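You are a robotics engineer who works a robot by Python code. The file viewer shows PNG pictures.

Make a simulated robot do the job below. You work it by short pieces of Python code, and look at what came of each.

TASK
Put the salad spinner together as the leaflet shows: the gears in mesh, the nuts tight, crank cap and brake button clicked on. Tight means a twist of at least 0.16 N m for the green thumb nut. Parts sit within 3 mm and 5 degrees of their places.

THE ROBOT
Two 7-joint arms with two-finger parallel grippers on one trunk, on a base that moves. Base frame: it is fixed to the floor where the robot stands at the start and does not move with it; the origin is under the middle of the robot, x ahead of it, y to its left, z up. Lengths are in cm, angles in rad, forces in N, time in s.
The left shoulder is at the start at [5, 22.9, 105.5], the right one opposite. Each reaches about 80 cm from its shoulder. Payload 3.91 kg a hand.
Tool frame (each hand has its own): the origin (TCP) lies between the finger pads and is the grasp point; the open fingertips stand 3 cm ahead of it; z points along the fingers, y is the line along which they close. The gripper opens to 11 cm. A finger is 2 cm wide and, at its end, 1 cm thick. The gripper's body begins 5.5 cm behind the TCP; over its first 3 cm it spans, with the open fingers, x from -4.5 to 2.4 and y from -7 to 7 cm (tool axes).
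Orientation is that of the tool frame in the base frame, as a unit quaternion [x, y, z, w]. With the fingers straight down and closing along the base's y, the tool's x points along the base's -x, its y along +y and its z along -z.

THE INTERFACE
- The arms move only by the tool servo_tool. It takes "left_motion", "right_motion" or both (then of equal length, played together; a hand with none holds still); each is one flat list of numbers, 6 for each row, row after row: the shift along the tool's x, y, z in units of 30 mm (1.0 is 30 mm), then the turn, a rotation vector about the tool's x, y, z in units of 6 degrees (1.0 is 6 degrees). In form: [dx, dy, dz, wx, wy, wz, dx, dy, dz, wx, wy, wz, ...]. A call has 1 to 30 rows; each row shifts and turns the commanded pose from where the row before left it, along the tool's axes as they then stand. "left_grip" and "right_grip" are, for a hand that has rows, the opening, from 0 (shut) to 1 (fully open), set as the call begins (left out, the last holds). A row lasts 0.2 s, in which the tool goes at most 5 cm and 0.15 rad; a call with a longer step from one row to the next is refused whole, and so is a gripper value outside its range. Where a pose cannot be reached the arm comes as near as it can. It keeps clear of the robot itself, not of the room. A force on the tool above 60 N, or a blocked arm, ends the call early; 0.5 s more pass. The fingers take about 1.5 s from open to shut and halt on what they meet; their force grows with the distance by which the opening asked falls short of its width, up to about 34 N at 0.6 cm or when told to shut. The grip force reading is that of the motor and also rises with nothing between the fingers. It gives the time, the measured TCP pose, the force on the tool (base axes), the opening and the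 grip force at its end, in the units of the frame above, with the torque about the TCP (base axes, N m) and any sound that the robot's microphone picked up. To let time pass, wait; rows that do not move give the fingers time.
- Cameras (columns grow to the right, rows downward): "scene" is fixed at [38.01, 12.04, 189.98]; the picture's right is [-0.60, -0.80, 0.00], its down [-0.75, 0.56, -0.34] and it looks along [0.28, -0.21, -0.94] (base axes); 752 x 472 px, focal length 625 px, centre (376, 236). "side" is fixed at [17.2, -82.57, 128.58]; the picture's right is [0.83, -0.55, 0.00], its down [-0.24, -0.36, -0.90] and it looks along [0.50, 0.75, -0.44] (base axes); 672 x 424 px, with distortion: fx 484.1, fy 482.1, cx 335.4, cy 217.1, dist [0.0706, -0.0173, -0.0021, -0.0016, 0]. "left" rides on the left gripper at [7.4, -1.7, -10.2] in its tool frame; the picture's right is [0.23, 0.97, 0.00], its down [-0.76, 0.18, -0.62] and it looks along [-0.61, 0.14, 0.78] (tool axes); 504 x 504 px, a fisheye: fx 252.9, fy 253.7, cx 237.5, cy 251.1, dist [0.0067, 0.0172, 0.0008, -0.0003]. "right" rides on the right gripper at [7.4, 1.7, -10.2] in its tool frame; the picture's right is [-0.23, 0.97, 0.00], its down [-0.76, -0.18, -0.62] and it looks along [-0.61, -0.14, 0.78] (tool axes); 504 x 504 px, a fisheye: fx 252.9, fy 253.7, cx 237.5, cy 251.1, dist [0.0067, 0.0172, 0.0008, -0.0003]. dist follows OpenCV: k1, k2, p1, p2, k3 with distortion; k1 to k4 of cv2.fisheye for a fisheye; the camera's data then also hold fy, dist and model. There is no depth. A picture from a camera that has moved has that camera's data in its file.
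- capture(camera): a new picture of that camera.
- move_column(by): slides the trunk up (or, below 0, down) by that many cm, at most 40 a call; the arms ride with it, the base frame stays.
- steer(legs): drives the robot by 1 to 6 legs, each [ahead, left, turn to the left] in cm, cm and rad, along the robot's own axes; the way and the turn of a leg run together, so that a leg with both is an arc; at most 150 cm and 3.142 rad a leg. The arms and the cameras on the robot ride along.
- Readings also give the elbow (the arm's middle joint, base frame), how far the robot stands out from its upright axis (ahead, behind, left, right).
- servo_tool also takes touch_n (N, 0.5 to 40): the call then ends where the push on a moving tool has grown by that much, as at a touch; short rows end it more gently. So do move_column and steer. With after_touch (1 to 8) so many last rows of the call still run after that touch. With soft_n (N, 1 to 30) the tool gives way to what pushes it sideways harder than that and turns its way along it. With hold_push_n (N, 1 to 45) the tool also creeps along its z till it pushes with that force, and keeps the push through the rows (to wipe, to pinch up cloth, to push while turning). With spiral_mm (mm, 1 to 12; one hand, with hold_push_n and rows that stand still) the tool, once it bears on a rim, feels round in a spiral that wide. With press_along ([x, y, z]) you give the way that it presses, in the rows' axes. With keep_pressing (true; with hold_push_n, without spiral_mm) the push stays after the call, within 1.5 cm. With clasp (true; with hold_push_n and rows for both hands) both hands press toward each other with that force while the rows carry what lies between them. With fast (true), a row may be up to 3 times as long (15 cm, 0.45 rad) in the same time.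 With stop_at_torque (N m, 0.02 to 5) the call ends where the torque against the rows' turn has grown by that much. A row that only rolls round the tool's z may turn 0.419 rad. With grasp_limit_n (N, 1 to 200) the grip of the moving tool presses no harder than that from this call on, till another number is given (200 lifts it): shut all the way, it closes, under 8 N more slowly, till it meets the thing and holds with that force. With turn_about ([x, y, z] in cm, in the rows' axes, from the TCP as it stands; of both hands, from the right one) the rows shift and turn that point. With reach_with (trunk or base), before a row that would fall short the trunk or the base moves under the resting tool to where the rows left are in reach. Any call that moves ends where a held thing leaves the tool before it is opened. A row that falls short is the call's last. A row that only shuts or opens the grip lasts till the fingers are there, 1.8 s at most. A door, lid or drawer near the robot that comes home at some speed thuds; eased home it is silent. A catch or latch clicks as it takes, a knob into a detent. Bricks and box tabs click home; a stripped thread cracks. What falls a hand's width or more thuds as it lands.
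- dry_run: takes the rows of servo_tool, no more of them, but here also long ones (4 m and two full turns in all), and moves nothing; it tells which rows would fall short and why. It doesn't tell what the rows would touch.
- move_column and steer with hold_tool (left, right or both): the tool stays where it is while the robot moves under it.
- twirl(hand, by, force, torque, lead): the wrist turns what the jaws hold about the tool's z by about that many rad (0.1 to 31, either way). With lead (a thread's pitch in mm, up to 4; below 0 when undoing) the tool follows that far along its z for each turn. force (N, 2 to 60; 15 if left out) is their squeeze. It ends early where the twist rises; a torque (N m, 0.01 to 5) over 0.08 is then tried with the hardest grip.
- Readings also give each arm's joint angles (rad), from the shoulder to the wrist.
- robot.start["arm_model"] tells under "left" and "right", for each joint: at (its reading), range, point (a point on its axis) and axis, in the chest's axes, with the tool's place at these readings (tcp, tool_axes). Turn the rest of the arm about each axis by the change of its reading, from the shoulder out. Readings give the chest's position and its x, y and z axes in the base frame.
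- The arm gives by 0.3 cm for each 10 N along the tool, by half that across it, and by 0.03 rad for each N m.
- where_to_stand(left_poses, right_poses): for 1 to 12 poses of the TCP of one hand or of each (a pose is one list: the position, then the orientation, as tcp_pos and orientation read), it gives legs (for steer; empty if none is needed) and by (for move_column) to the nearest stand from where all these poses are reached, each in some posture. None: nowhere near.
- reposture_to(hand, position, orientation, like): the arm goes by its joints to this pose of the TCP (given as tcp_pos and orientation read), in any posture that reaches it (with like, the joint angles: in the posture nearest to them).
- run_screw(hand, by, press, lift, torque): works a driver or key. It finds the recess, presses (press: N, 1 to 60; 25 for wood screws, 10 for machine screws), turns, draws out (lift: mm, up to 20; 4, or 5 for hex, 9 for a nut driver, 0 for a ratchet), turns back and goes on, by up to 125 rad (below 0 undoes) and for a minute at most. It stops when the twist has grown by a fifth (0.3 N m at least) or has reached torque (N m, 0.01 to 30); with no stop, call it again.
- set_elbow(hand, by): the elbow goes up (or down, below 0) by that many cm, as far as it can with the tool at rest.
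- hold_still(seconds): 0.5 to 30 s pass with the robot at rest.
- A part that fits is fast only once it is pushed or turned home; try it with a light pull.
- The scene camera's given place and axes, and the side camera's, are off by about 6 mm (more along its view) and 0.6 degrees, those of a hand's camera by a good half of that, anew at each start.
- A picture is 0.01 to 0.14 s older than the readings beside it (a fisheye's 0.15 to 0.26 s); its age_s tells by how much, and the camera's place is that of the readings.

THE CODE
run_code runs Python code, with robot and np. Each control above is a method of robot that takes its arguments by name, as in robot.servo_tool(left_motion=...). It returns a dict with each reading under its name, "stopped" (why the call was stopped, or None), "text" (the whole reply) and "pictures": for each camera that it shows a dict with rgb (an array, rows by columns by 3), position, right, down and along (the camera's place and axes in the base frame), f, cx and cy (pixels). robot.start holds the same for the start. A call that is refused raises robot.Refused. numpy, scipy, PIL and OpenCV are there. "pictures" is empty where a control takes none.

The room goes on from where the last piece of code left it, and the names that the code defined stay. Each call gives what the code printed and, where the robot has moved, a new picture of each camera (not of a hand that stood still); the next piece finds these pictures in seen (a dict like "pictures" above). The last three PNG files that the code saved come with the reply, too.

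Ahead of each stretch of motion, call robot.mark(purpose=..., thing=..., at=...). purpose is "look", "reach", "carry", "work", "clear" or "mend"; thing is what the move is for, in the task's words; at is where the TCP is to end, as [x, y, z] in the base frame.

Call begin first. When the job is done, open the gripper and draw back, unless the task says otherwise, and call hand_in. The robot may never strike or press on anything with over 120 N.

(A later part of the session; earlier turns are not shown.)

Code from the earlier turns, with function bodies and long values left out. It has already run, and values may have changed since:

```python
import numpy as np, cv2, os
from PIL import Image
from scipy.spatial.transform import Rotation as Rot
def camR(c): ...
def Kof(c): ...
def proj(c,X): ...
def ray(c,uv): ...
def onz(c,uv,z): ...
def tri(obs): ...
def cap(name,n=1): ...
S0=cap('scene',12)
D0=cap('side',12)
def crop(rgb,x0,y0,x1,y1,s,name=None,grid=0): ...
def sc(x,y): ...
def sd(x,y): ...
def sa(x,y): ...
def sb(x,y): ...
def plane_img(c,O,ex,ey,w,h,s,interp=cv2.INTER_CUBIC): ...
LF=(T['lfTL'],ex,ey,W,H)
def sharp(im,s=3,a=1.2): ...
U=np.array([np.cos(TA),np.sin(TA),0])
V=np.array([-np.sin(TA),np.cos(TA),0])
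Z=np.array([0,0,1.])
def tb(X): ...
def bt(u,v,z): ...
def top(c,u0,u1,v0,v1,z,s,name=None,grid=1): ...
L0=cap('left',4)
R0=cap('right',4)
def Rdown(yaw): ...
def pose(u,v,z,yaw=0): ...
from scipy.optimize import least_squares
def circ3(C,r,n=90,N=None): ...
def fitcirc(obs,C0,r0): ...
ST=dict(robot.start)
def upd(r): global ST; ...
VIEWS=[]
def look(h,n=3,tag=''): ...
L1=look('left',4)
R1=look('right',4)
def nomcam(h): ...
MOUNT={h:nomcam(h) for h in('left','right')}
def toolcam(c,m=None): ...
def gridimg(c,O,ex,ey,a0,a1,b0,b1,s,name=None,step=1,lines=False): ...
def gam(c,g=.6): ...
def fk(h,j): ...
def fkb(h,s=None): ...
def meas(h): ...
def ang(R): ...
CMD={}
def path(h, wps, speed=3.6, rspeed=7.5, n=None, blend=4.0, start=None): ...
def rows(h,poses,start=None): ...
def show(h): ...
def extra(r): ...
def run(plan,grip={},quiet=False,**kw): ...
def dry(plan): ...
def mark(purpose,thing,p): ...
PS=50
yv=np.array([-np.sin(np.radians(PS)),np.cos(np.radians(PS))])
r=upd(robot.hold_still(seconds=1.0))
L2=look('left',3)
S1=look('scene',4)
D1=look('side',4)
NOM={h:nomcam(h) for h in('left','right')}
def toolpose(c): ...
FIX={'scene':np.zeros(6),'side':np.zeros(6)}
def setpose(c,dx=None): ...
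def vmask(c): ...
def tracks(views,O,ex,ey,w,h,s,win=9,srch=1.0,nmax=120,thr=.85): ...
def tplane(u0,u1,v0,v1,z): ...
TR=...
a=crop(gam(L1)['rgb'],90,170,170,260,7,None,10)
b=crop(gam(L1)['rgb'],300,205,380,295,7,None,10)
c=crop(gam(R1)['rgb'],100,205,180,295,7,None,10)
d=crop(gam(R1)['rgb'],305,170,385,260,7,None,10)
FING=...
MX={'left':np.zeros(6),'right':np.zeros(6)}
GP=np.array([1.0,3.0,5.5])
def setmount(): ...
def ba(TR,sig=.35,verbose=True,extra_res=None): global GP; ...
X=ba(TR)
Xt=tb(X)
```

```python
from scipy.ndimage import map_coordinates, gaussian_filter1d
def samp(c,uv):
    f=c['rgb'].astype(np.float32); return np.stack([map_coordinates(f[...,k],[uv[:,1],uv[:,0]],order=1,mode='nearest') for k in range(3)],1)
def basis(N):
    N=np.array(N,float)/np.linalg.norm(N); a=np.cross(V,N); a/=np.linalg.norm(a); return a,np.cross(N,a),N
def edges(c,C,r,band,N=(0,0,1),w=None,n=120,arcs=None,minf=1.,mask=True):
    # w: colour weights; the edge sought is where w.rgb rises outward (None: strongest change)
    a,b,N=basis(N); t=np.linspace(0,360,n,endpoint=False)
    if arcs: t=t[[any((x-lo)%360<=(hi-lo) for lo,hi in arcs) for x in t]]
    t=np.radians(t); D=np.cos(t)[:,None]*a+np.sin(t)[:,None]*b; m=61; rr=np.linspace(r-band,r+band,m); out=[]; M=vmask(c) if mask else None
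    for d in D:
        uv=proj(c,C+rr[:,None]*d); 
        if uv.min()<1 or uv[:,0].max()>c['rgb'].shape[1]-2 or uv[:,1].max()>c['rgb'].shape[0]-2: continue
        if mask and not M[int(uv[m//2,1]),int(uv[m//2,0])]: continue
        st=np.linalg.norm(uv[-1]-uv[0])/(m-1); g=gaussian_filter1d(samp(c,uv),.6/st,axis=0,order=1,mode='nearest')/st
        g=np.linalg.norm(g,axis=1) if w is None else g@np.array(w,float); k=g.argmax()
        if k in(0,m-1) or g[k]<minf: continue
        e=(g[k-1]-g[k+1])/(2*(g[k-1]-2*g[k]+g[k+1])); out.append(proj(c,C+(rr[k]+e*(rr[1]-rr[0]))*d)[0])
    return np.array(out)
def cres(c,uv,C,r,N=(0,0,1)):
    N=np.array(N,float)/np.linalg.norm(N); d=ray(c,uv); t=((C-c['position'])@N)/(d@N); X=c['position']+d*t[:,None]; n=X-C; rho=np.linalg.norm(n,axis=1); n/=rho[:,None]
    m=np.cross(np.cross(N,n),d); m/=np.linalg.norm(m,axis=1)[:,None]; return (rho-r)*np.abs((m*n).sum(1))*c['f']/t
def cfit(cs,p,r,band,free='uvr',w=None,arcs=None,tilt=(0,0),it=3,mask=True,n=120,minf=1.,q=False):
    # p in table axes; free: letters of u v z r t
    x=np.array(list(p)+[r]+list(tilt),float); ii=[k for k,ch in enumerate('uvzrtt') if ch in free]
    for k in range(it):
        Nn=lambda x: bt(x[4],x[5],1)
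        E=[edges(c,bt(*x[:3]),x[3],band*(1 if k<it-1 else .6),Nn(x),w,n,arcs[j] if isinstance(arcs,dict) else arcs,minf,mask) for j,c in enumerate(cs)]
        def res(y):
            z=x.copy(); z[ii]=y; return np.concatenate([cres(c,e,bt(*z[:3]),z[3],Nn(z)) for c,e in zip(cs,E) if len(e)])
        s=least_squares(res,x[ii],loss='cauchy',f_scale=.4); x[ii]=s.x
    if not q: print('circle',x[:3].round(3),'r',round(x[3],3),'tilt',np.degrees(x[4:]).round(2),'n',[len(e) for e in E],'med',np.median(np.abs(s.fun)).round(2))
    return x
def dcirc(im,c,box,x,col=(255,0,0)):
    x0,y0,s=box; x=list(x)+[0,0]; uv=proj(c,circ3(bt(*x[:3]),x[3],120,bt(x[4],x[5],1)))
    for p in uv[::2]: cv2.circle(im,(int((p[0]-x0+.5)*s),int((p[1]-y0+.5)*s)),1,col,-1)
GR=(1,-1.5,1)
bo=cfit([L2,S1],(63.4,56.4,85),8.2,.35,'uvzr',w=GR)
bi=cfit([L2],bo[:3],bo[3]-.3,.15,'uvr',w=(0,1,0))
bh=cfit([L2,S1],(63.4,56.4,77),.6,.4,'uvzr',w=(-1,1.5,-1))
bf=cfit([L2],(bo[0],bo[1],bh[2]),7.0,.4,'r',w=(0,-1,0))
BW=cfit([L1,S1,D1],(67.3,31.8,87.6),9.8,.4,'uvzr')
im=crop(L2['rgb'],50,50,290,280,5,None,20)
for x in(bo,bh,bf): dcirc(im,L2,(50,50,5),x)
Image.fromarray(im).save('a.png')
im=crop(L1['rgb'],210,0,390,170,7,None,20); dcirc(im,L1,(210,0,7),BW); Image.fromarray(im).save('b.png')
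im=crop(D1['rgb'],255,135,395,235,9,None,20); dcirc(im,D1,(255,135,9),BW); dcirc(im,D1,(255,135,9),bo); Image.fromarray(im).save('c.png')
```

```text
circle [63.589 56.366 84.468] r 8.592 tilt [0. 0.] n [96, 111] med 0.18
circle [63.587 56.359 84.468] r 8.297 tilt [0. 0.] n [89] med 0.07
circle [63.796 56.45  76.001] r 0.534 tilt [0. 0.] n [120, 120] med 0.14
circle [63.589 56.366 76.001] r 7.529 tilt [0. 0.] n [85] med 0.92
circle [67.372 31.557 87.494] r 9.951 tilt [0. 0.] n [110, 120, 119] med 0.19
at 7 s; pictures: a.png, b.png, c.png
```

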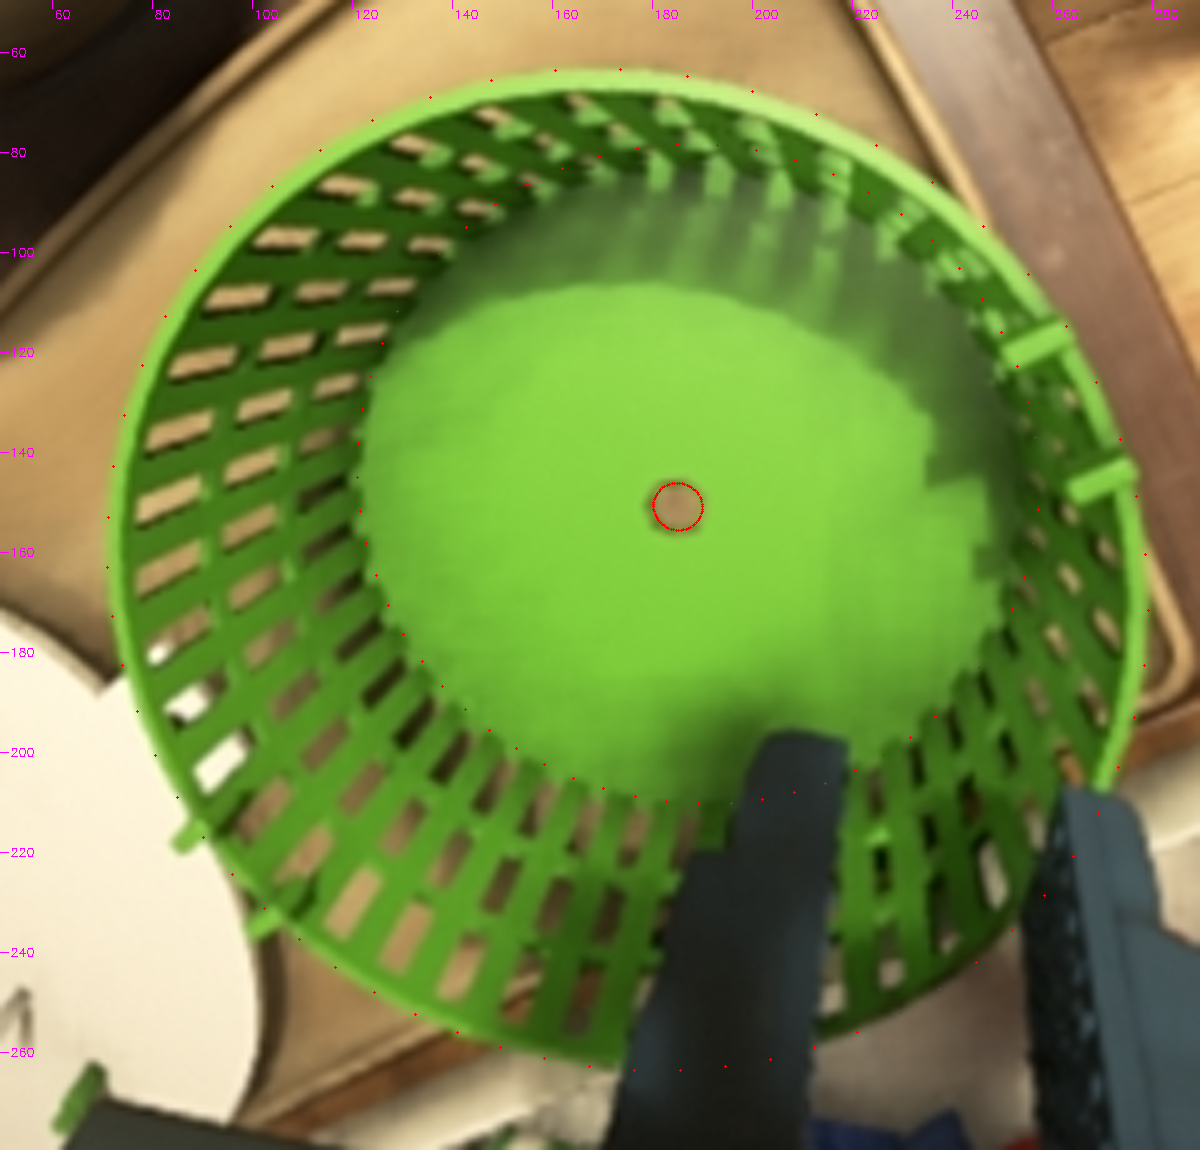

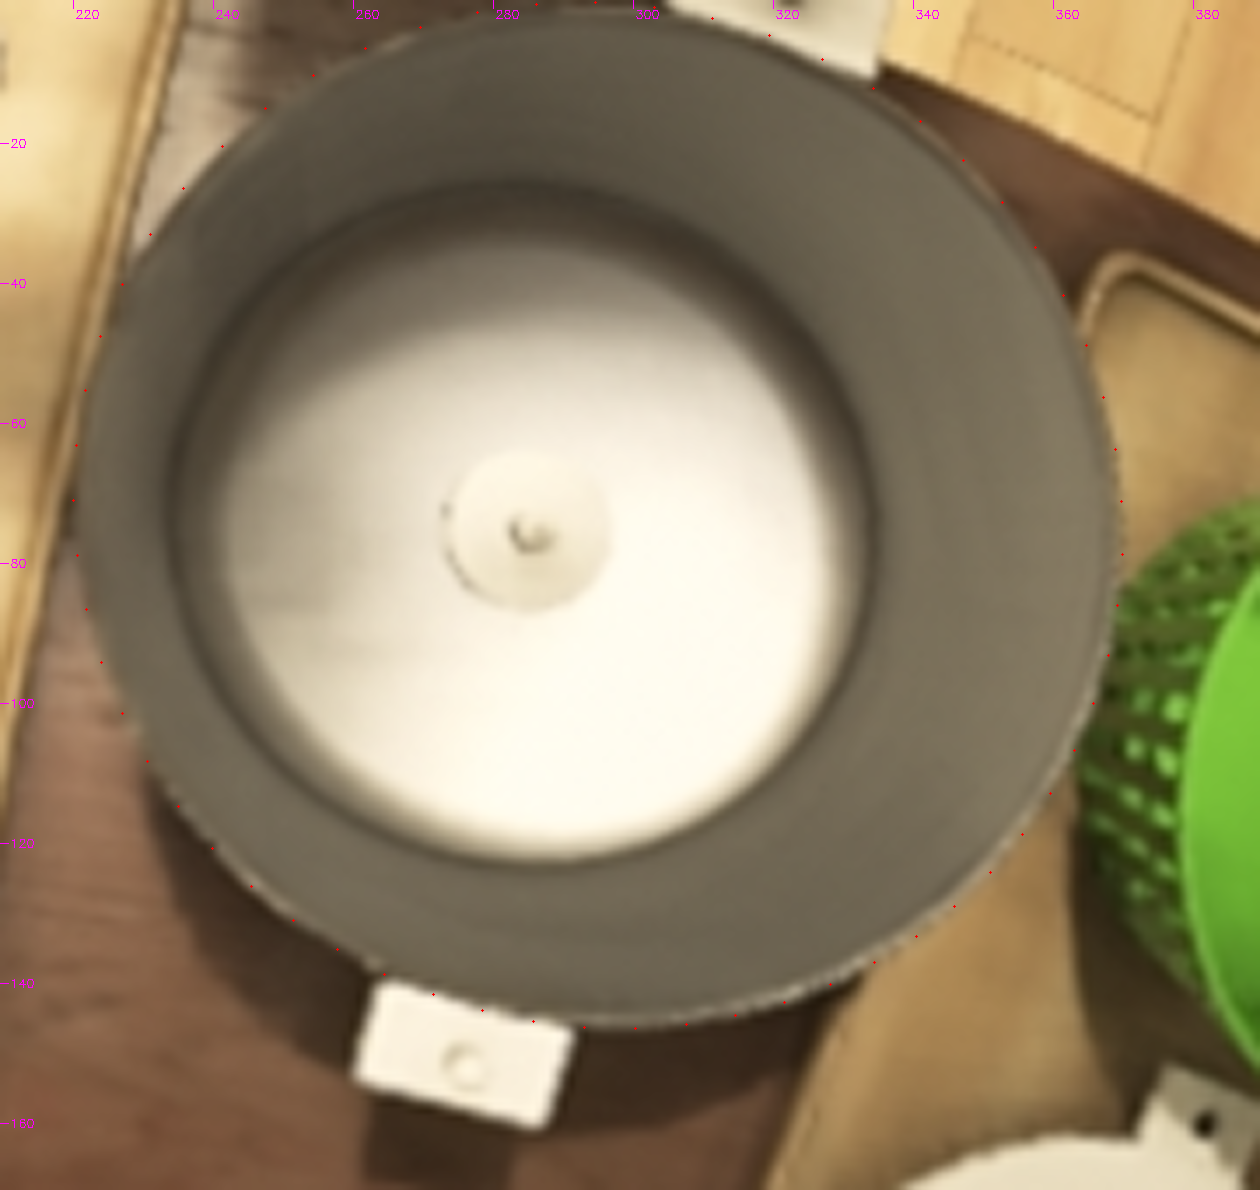

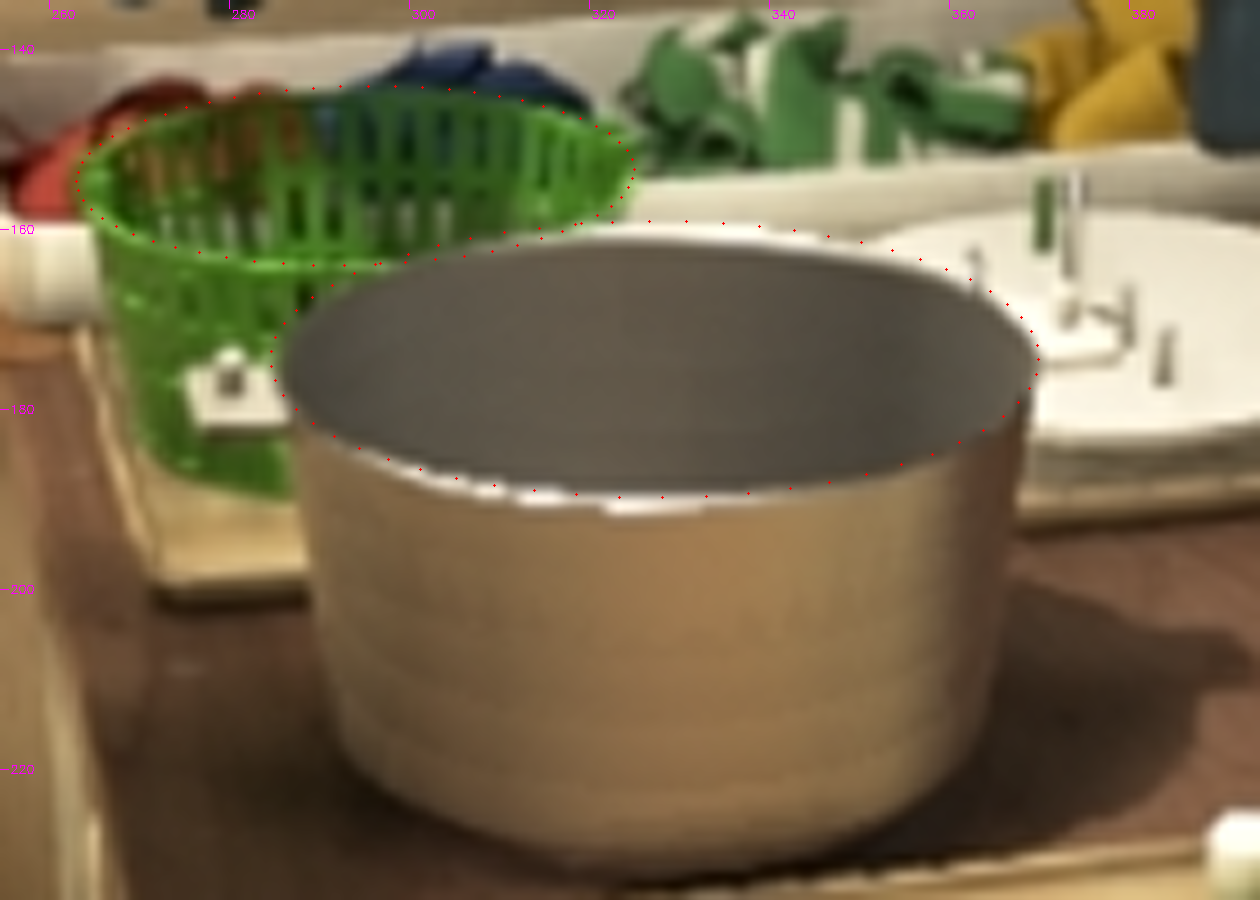

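```python
def Rx(d): return Rot.from_euler('x',d,degrees=True)
def Ry(d): return Rot.from_euler('y',d,degrees=True)
def tcp_for(pt_table,R,off=(0,0,3)): return tb(bt(*pt_table)-R.apply(off))
def still(ps,n=1): return list(ps)+[ps[-1]]*n
Rg=Rdown(PS)*Rx(8.2); tip=np.r_[bo[:2]+8.22*yv,83.35]
G=tcp_for(tip,Rg); G0=tcp_for(tip,Rg,(0,0,6.0)); print(G,G0)
mark('reach','basket',G)
r=run({'left':path('left',[(G0,Rg),(G,Rg)],speed=1.6,rspeed=3,blend=1.5)})
L3=setpose(look('left',2))
x=cfit([L3],bo[:3],bo[3],.35,'uvz',w=GR)
im=crop(L3['rgb'],20,20,330,300,4,None,20); dcirc(im,L3,(20,20,4),x); Image.fromarray(im).save('a.png')
```

```text
[56.96433068 61.92451493 86.31932869] [56.63655038 62.19955527 89.28865739]
left cmd [56.96 61.92 86.32] 50.0 [ 6.26 -5.25] | meas [57.13 62.04 86.24] 50.01 [ 6.17 -5.45] | fk [57.06 62.07 86.16] 49.86 [ 6.14 -5.36] | F [-0.8  0.9 -1.2] T [ 0.01  0.   -0.01] w 2.36 gf 0.1 j [2.08, 1.958, -1.977, 2.288, -1.616, 1.611, -1.901]
t 9.1 stopped None chest [ 29.78  20.23 105.52]
   > left joints allow a turn about the tool's z of: [1.047, -4.887]
circle [63.524 56.347 84.425] r 8.592 tilt [0. 0.] n [85] med 0.22
at 9 s; pictures: scene, left, side, a.png
```

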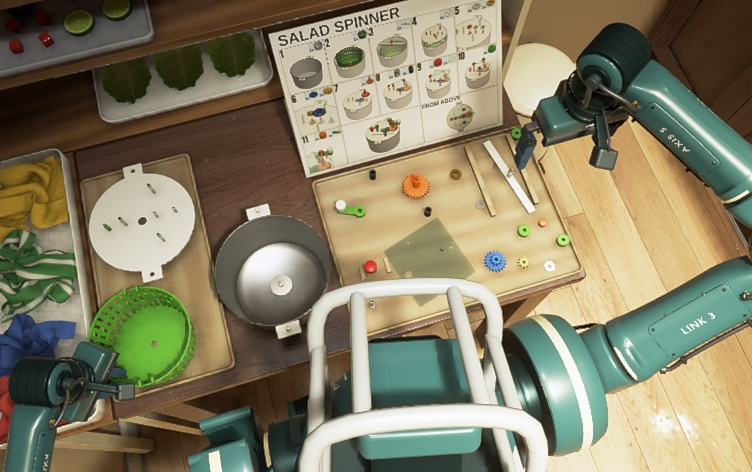

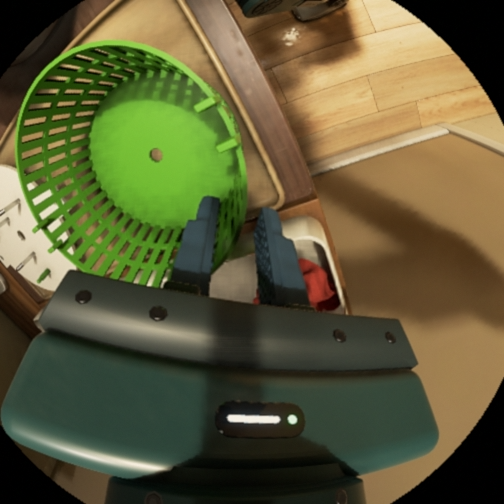

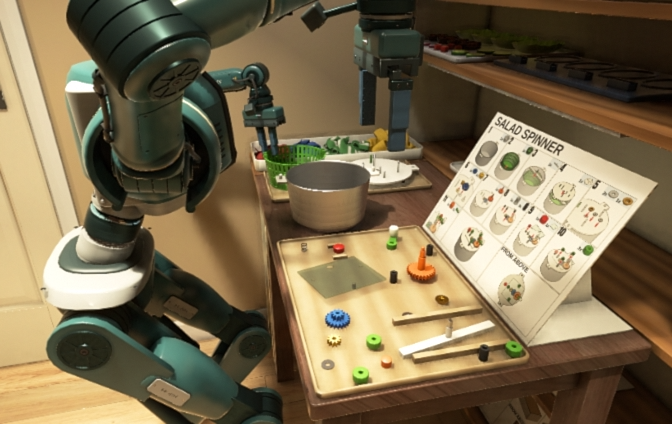

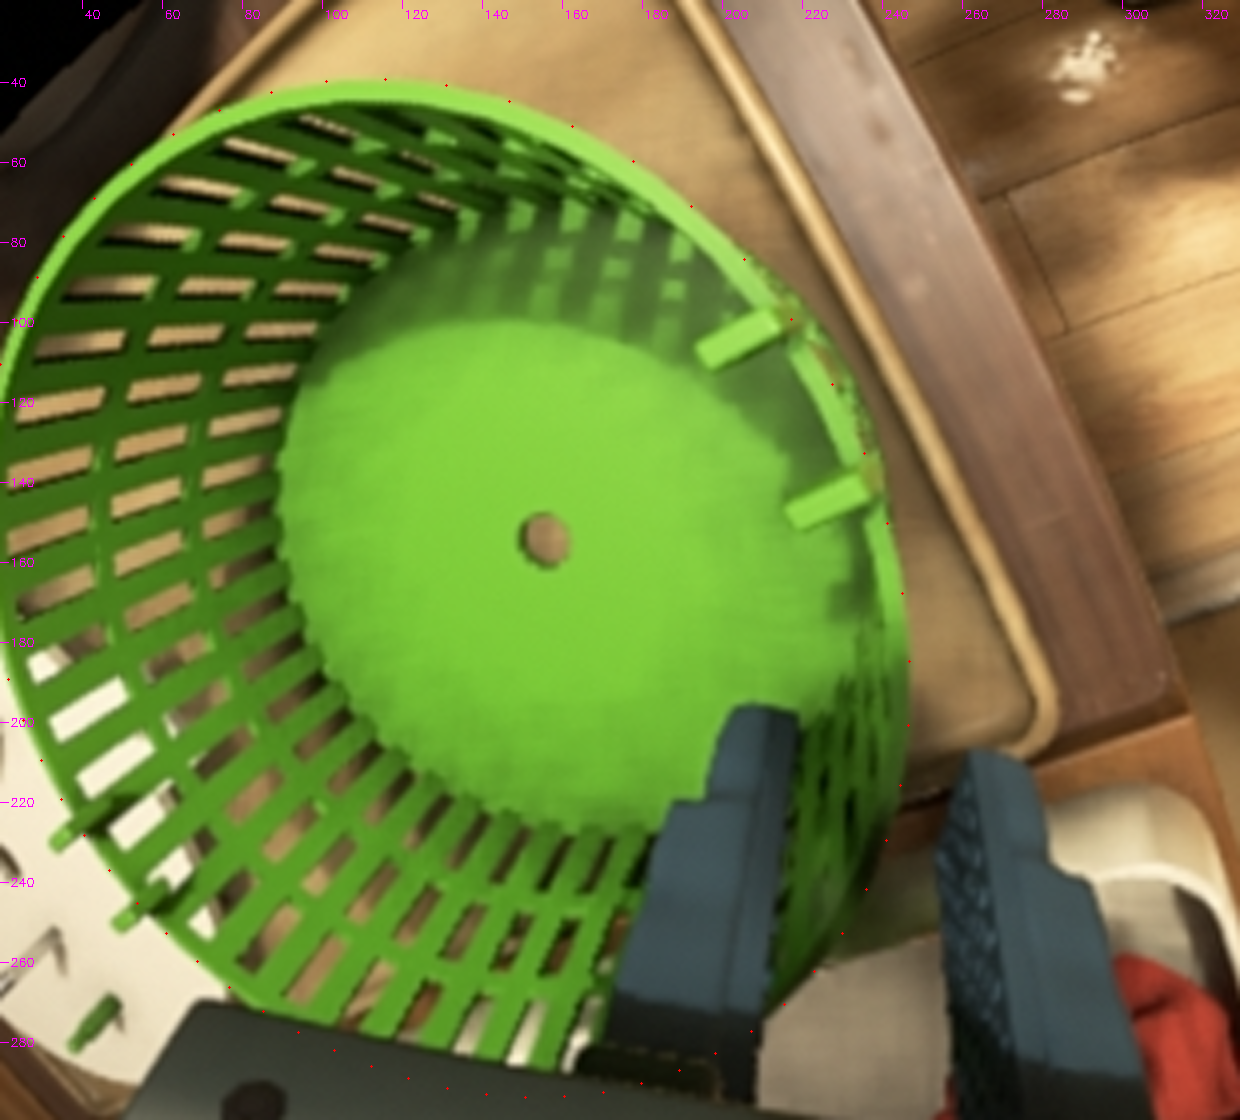

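```python
def grip(h,w,n=1,**kw): return run({h:[CMD[h]]*n},{h:w},**kw)
r=grip('left',0)
assert 0.05<ST['left_grip_width']<.8
hole0=bt(63.55,56.36,76.7); holeT=CMD['left'][1].inv().apply(hole0-CMD['left'][0]); print(holeT)
Rc=Rdown(PS)*Rx(5.0)
A=tcp_for((BW[0],BW[1],90.0),Rc,holeT); print(A)
mark('carry','basket',A)
r=run({'left':still(path('left',[(G+[0,0,8],Rg),(G+[.6,-3,14.5],None),(A,Rc)],speed=3.0,blend=5))})
L4=setpose(look('left',2))
crop(L4['rgb'],0,0,330,320,3.6,'a.png',20)
```

```text
left cmd [56.96 61.92 86.32] 50.0 [ 6.26 -5.25] | meas [57.03 61.99 86.26] 50.26 [ 6.53 -5.75] | fk [56.95 61.99 86.15] 50.1 [ 6.45 -5.73] | F [0.4 0.8 2.1] T [-0.19 -0.21  0.07] w 0.39 gf 33.8 j [2.079, 1.967, -1.974, 2.292, -1.613, 1.607, -1.901]
t 10.6 stopped None chest [ 29.79  20.22 105.5 ]
   > left_mean force: [0.33, 0.18, 0.88]
   > right_mean force: [-0.21, -0.05, -0.23]
   > left joints allow a turn about the tool's z of: [1.047, -4.887]
[ 0.02947911 -7.1615756  10.75068915]
[ 61.20752299  36.76746552 100.08560709]
left cmd [ 61.21  36.77 100.09] 50.0 [ 3.83 -3.21] | meas [61.1  36.61 99.87] 50.12 [ 4.13 -3.12] | fk [61.18 36.67 99.96] 50.22 [ 4.08 -3.07] | F [ 0.1 -0.9 -1.4] T [ 0.03  0.09 -0.02] w 0.34 gf 34.1 j [2.175, 0.93, -1.689, 2.293, -1.117, 1.545, -0.909]
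t 14.3 stopped None chest [ 29.86  20.11 105.41]
   > left joints allow a turn about the tool's z of: [2.094, -4.363]
at 14 s; pictures: scene, left, side, a.png
```

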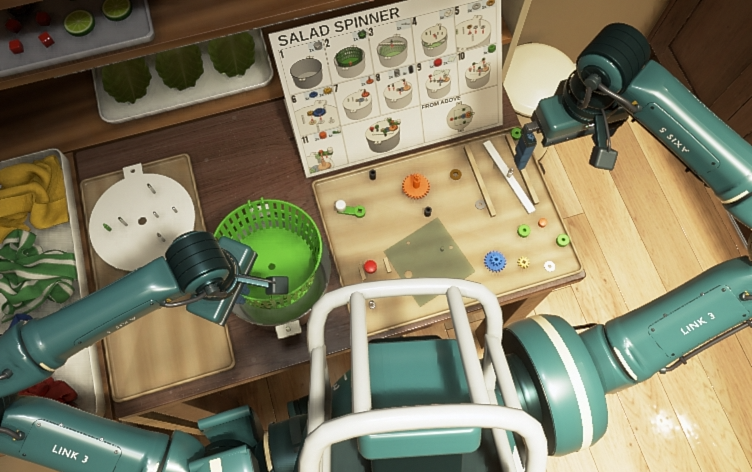

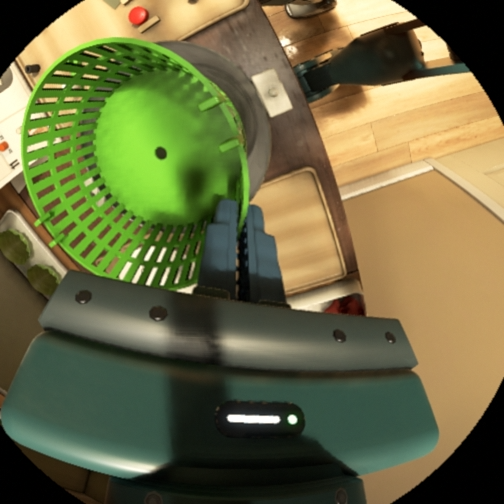

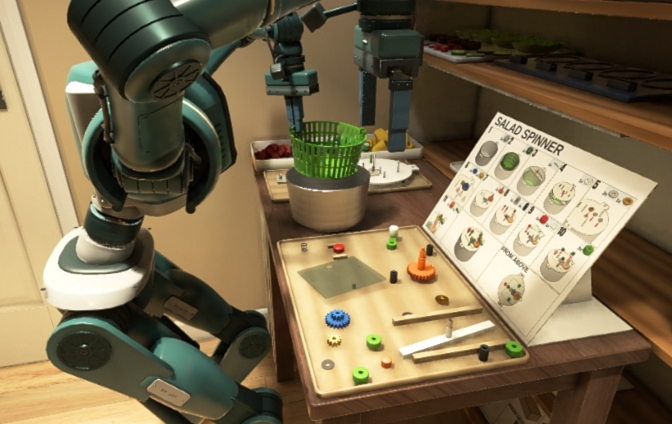

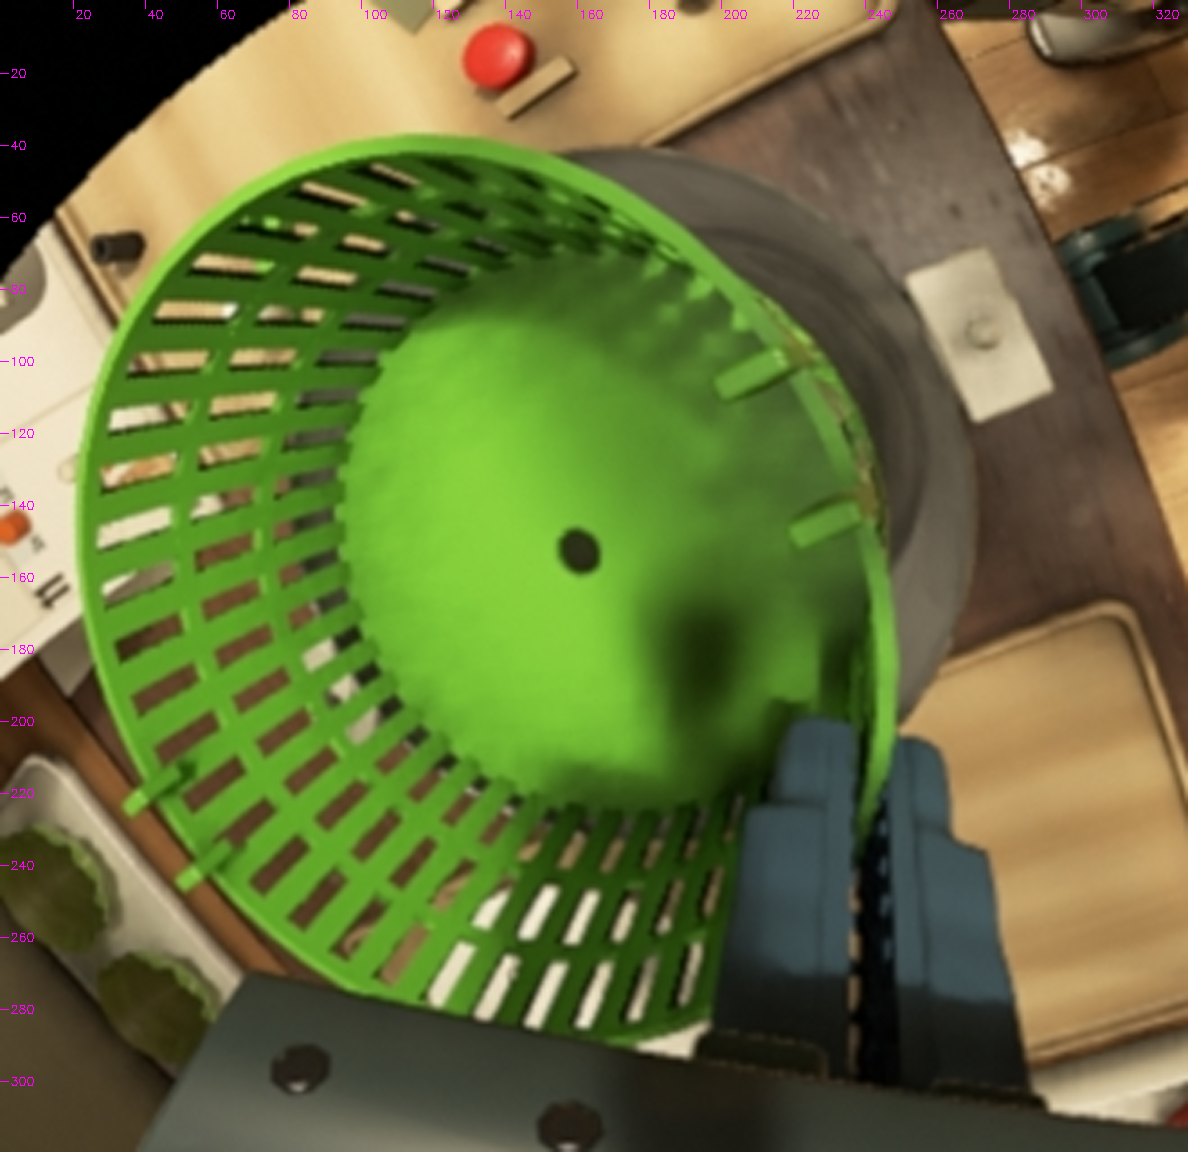

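```python
# basket pose from rim (6 dof less spin) and hole
Rrel=L4['R']*L3['R'].inv(); c0=L4['P']+Rrel.apply(bt(63.524,56.347,84.425)-L3['P']); n0=tb(Rrel.apply(Z))
x=cfit([L4],tb(c0),8.592,.6,'uvzt',w=GR,tilt=n0[:2]/n0[2],arcs=[(230,360+110)],it=5); print(tb(c0),np.degrees(n0[:2]))
N=bt(x[4],x[5],1); N/=np.linalg.norm(N)
h3=cfit([L3],(63.52,56.35,76.7),.57,.35,'uvr',w=(-1,1.5,-1))
hp=bt(*x[:3])-7.75*N; h4=cfit([L4],tb(hp),.57,.5,'uvr',w=(0,1,0),tilt=x[4:]); print(tb(hp))
S2=setpose(look('scene',3)); D2=setpose(look('side',3))
h5=cfit([L4,S2],h4[:3],.57,.4,'uvzr',w=(0,1,0),tilt=x[4:])
bw=cfit([L4],BW[:3],9.9,.3,'uv',arcs=[(150,250)])
print(tb(onz(L4,(272.5,92.3),87.6)))
pv=cfit([L1,S1],(67.3,31.6,76.5),2.0,.4,'uvzr')
im=crop(L4['rgb'],0,0,330,320,3.6,None,20)
for y in(x,h4,bw): dcirc(im,L4,(0,0,3.6),y)
Image.fromarray(im).save('a.png')
```

```text
circle [68.221 30.076 96.551] r 8.592 tilt [ 1.6  -6.98] n [55] med 0.2
[67.56226931 31.02083699 97.65339957] [ 2.09133539 -2.2753986 ]
circle [63.493 56.347 76.7  ] r 0.528 tilt [0. 0.] n [120] med 0.1
circle [65.154 30.212 88.861] r 2.95 tilt [ 1.6  -6.98] n [57] med 0.91
[68.00555553 31.01262302 88.86075349]
circle [66.205 30.408 86.207] r 0.662 tilt [ 1.6  -6.98] n [50, 87] med 0.29
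circle [67.482 31.356 87.494] r 9.9 tilt [0. 0.] n [34] med 0.68
[56.45092705 31.33191603 87.6       ]
circle [67.42  31.575 77.019] r 2.013 tilt [0. 0.] n [120, 120] med 0.17
at 14 s; pictures: a.png
```

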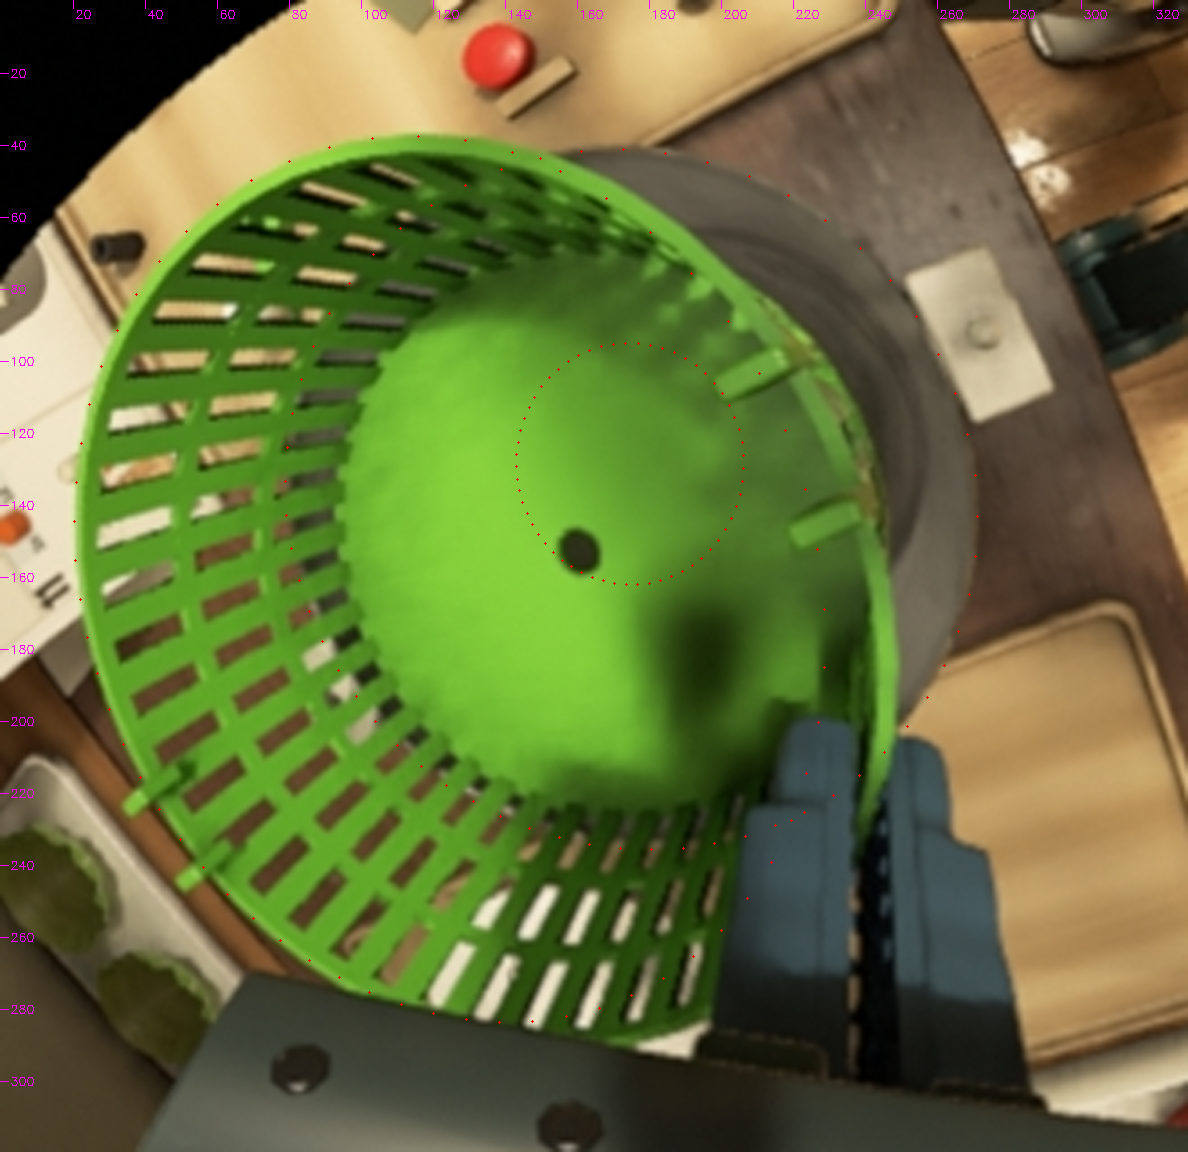

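```python
def blob(c,uv,rad,w,th=.5):
    x0,y0=int(uv[0]-rad),int(uv[1]-rad); P=c['rgb'][y0:y0+2*rad+2,x0:x0+2*rad+2].astype(float)@np.array(w,float)
    lo,hi=np.percentile(P,20),np.percentile(P,98); m=np.clip((P-lo)/(hi-lo)*2-.5,0,1); yy,xx=np.mgrid[:P.shape[0],:P.shape[1]]
    return np.array([x0+(m*xx).sum()/m.sum(),y0+(m*yy).sum()/m.sum()])
hu=blob(L4,(160.5,152.5),9,(0,-1,0)); hs=blob(S2,(272,266),6,(0,-1,0)); print(hu,hs,tb(tri([(L4,hu),(S2,hs)])[0]))
x=np.r_[tb(c0),8.592,n0[:2]]
for it in range(5):
    Nn=lambda x: bt(x[4],x[5],1)/np.linalg.norm([x[4],x[5],1])
    E=[(L4,edges(L4,bt(*x[:3]),x[3],.6 if it<2 else .3,Nn(x),GR,120,[(255,360+20),(130,160)])),(S2,edges(S2,bt(*x[:3]),x[3],.6 if it<2 else .3,Nn(x),GR,120,[(260,360+50)]))]
    def res(y):
        z=np.r_[y[:3],8.592,y[3:]]; H=bt(*z[:3])-7.75*Nn(z)
        return np.concatenate([cres(c,e,bt(*z[:3]),z[3],Nn(z)) for c,e in E]+[3*(proj(L4,H)[0]-hu),2*(proj(S2,H)[0]-hs)])
    s=least_squares(res,np.r_[x[:3],x[4:]],loss='soft_l1',f_scale=.5); x=np.r_[s.x[:3],8.592,s.x[3:]]
H=bt(*x[:3])-7.75*Nn(x); print(x[:3],np.degrees(x[4:]),tb(H),np.median(abs(s.fun)),s.fun[-4:])
print('bowl',cfit([S1],BW[:3],9.9,.3,'uv',arcs=[(130,260)]),cfit([S2],BW[:3],9.9,.3,'uv',arcs=[(130,260)]))
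im=crop(L4['rgb'],0,0,330,320,2.5,None,20); dcirc(im,L4,(0,0,2.5),x); im2=crop(S2['rgb'],200,180,360,340,5,None,20); dcirc(im2,S2,(200,180,5),x); dcirc(im2,S2,(200,180,5),BW)
Image.fromarray(np.hstack([im,im2])).save('a.png')
```

```text
[160.57192569 152.68232587] [271.68261851 267.02844244] [66.35337523 31.36184643 90.88374216]
[67.40055464 30.82161364 97.43251914] [ 2.80324866 -4.94484392] [67.02323105 31.48720078 89.72037802] 0.3432188394247544 [-1.15837229  3.88110386 -1.06379216 -2.7244383 ]
circle [67.393 31.773 87.494] r 9.9 tilt [0. 0.] n [43] med 0.27
circle [67.234 31.547 87.494] r 9.9 tilt [0. 0.] n [42] med 0.16
bowl [67.3930259  31.77276456 87.49387586  9.9         0.          0.        ] [67.23368382 31.54712999 87.49387586  9.9         0.          0.        ]
at 14 s; pictures: a.png
```

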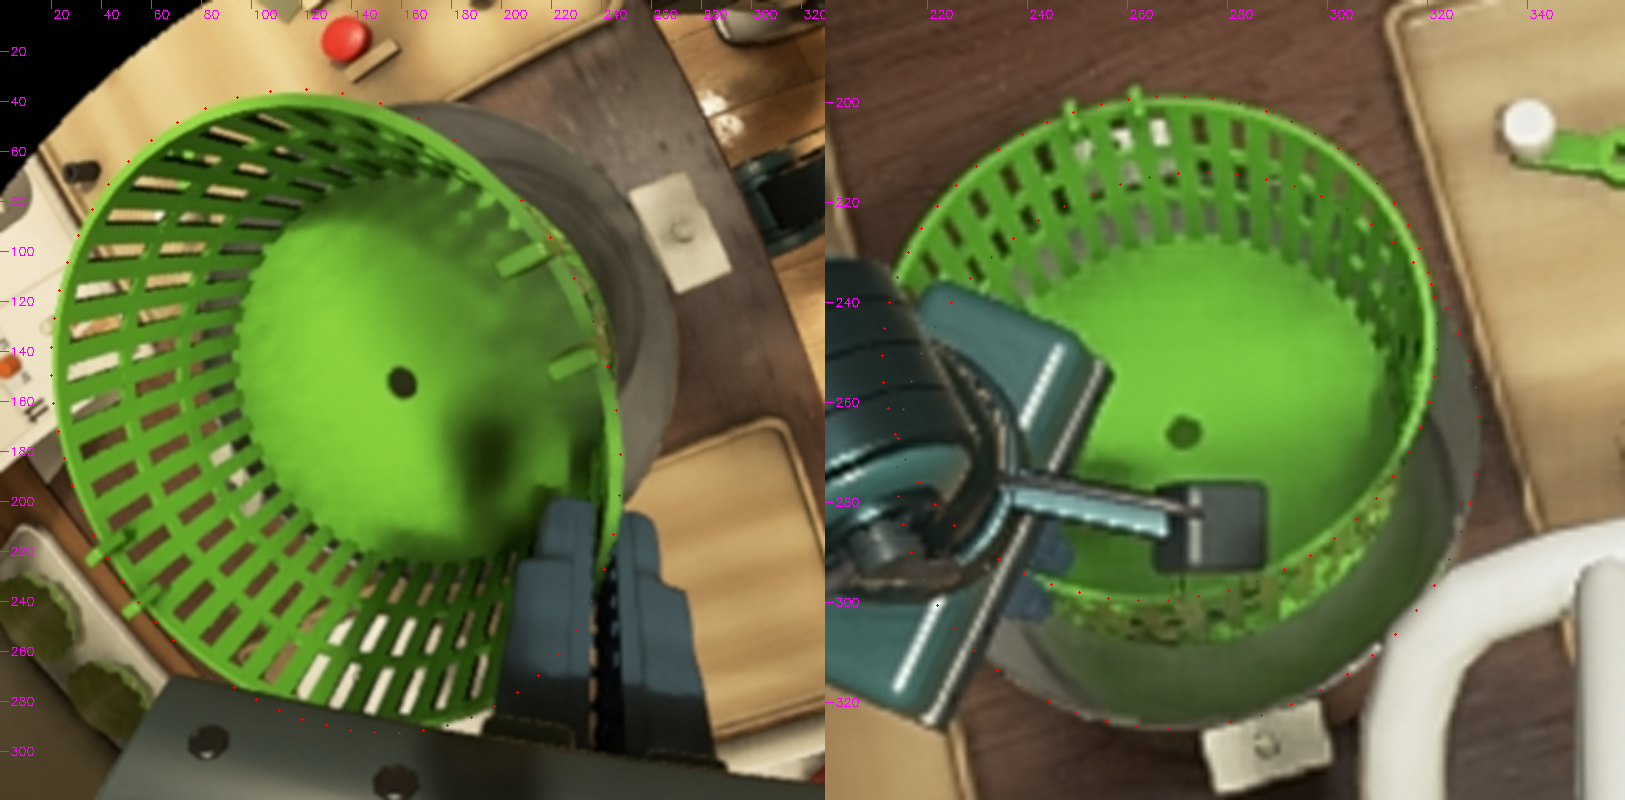

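```python
def gch(c): f=c['rgb'].astype(np.float32); return np.clip(128+ (f[...,1]*1.0-f[...,0]*.6-f[...,2]*.4)/(f.sum(2)+30)*600-60,0,255).astype(np.uint8)
C3=bt(63.51,56.347,84.425)
pts=[C3+ (8.3-1.15*d/7.75)*(np.cos(t)*U+np.sin(t)*V)-d*Z for t in np.radians(np.arange(-110,70,6)) for d in(1.2,3.2,5.2)]+[C3-7.75*Z]*8
pts=np.array(pts); u3=proj(L3,pts).astype(np.float32); ok=vmask(L3)[u3[:,1].astype(int),u3[:,0].astype(int)]>0; pts,u3=pts[ok],u3[ok]
u4,st,er=cv2.calcOpticalFlowPyrLK(gch(L3),gch(L4),u3,u3+np.float32([3,-2]),winSize=(15,15),maxLevel=0,flags=cv2.OPTFLOW_USE_INITIAL_FLOW)
pT=L3['R'].inv().apply(pts-L3['P']); tc=toolcam(L4); piv=np.array([0,0,2.4])
def mv(y,P): return Rot.from_rotvec(y[3:]).apply(P-piv)+piv+y[:3]
s=least_squares(lambda y:np.r_[(proj(tc,mv(y,pT))-u4).ravel(),y[:3]/.15],np.zeros(6),loss='cauchy',f_scale=.5); print(s.x[:3],np.degrees(s.x[3:]),np.median(abs(s.fun)))
holeT=mv(s.x,pT[-1]); nT=Rot.from_rotvec(s.x[3:]).apply(L3['R'].inv().apply(Z)); print(holeT,proj(tc,holeT),tb(L4['P']+L4['R'].apply(holeT)),np.degrees(tb(L4['R'].apply(nT))[:2]))
```

```text
[ 0.00703642  0.01025355 -0.11976602] [-2.41088619 -0.05854499  1.18957153] 0.22151431303208824
[ 0.32424319 -6.76499167 10.82366723] [[161.036925   152.88411195]] [66.90424811 31.44503061 89.70919512] [ 3.77013788 -4.00522342]
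at 14 s; pictures: none, as the robot has not moved
```

```python
def est(h):
    m,Rm=meas(h); p,R=fkb(h); return (m+p)/2,Rot.concatenate([Rm,R]).mean()
def rot_to(a,b):
    a=a/np.linalg.norm(a); b=b/np.linalg.norm(b); k=np.cross(a,b); s=np.linalg.norm(k)
    return Rot.identity() if s<1e-9 else Rot.from_rotvec(k/s*np.arctan2(s,a@b))
dR=rot_to(L4['R'].apply(nT),bt(np.radians(2.7),np.radians(-2.3),1)); Rn=dR*CMD['left'][1]
bias=L4['P']-CMD['left'][0]; print(tb(bias))
def tgt(z): return tb(bt(67.40,31.57,z)-(dR*L4['R']).apply(holeT)-bias*np.array([.6,.6,.6]))
mark('carry','basket',tgt(77.6))
r=run({'left':still(path('left',[(tgt(86.5),Rn),(tgt(79.2),Rn)],speed=1.8,blend=2))})
L5=setpose(look('left',2)); print(tb(L5['P']+L5['R'].apply(holeT)))
crop(L5['rgb'],0,0,330,320,3.3,'a.png',20); crop(gam(L5)['rgb'],140,132,182,174,16,'b.png',5)
```

```text
[-0.03350436 -0.16162748 -0.20033438]
left cmd [61.5  37.12 89.23] 50.03 [ 4.9  -4.91] | meas [61.38 37.07 89.03] 50.0 [ 4.83 -4.73] | fk [61.46 37.16 89.11] 50.18 [ 4.87 -4.74] | F [-0.   0.3 -1.3] T [0.09 0.08 0.02] w 0.34 gf 34.3 j [1.943, 0.983, -1.864, 2.416, -1.491, 1.337, -0.855]
t 16.8 stopped None chest [ 29.82  20.17 105.51]
   > left joints allow a turn about the tool's z of: [2.094, -3.84]
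[67.30661942 31.64969001 79.12476162]
at 17 s; pictures: scene, left, side, a.png, b.png
```

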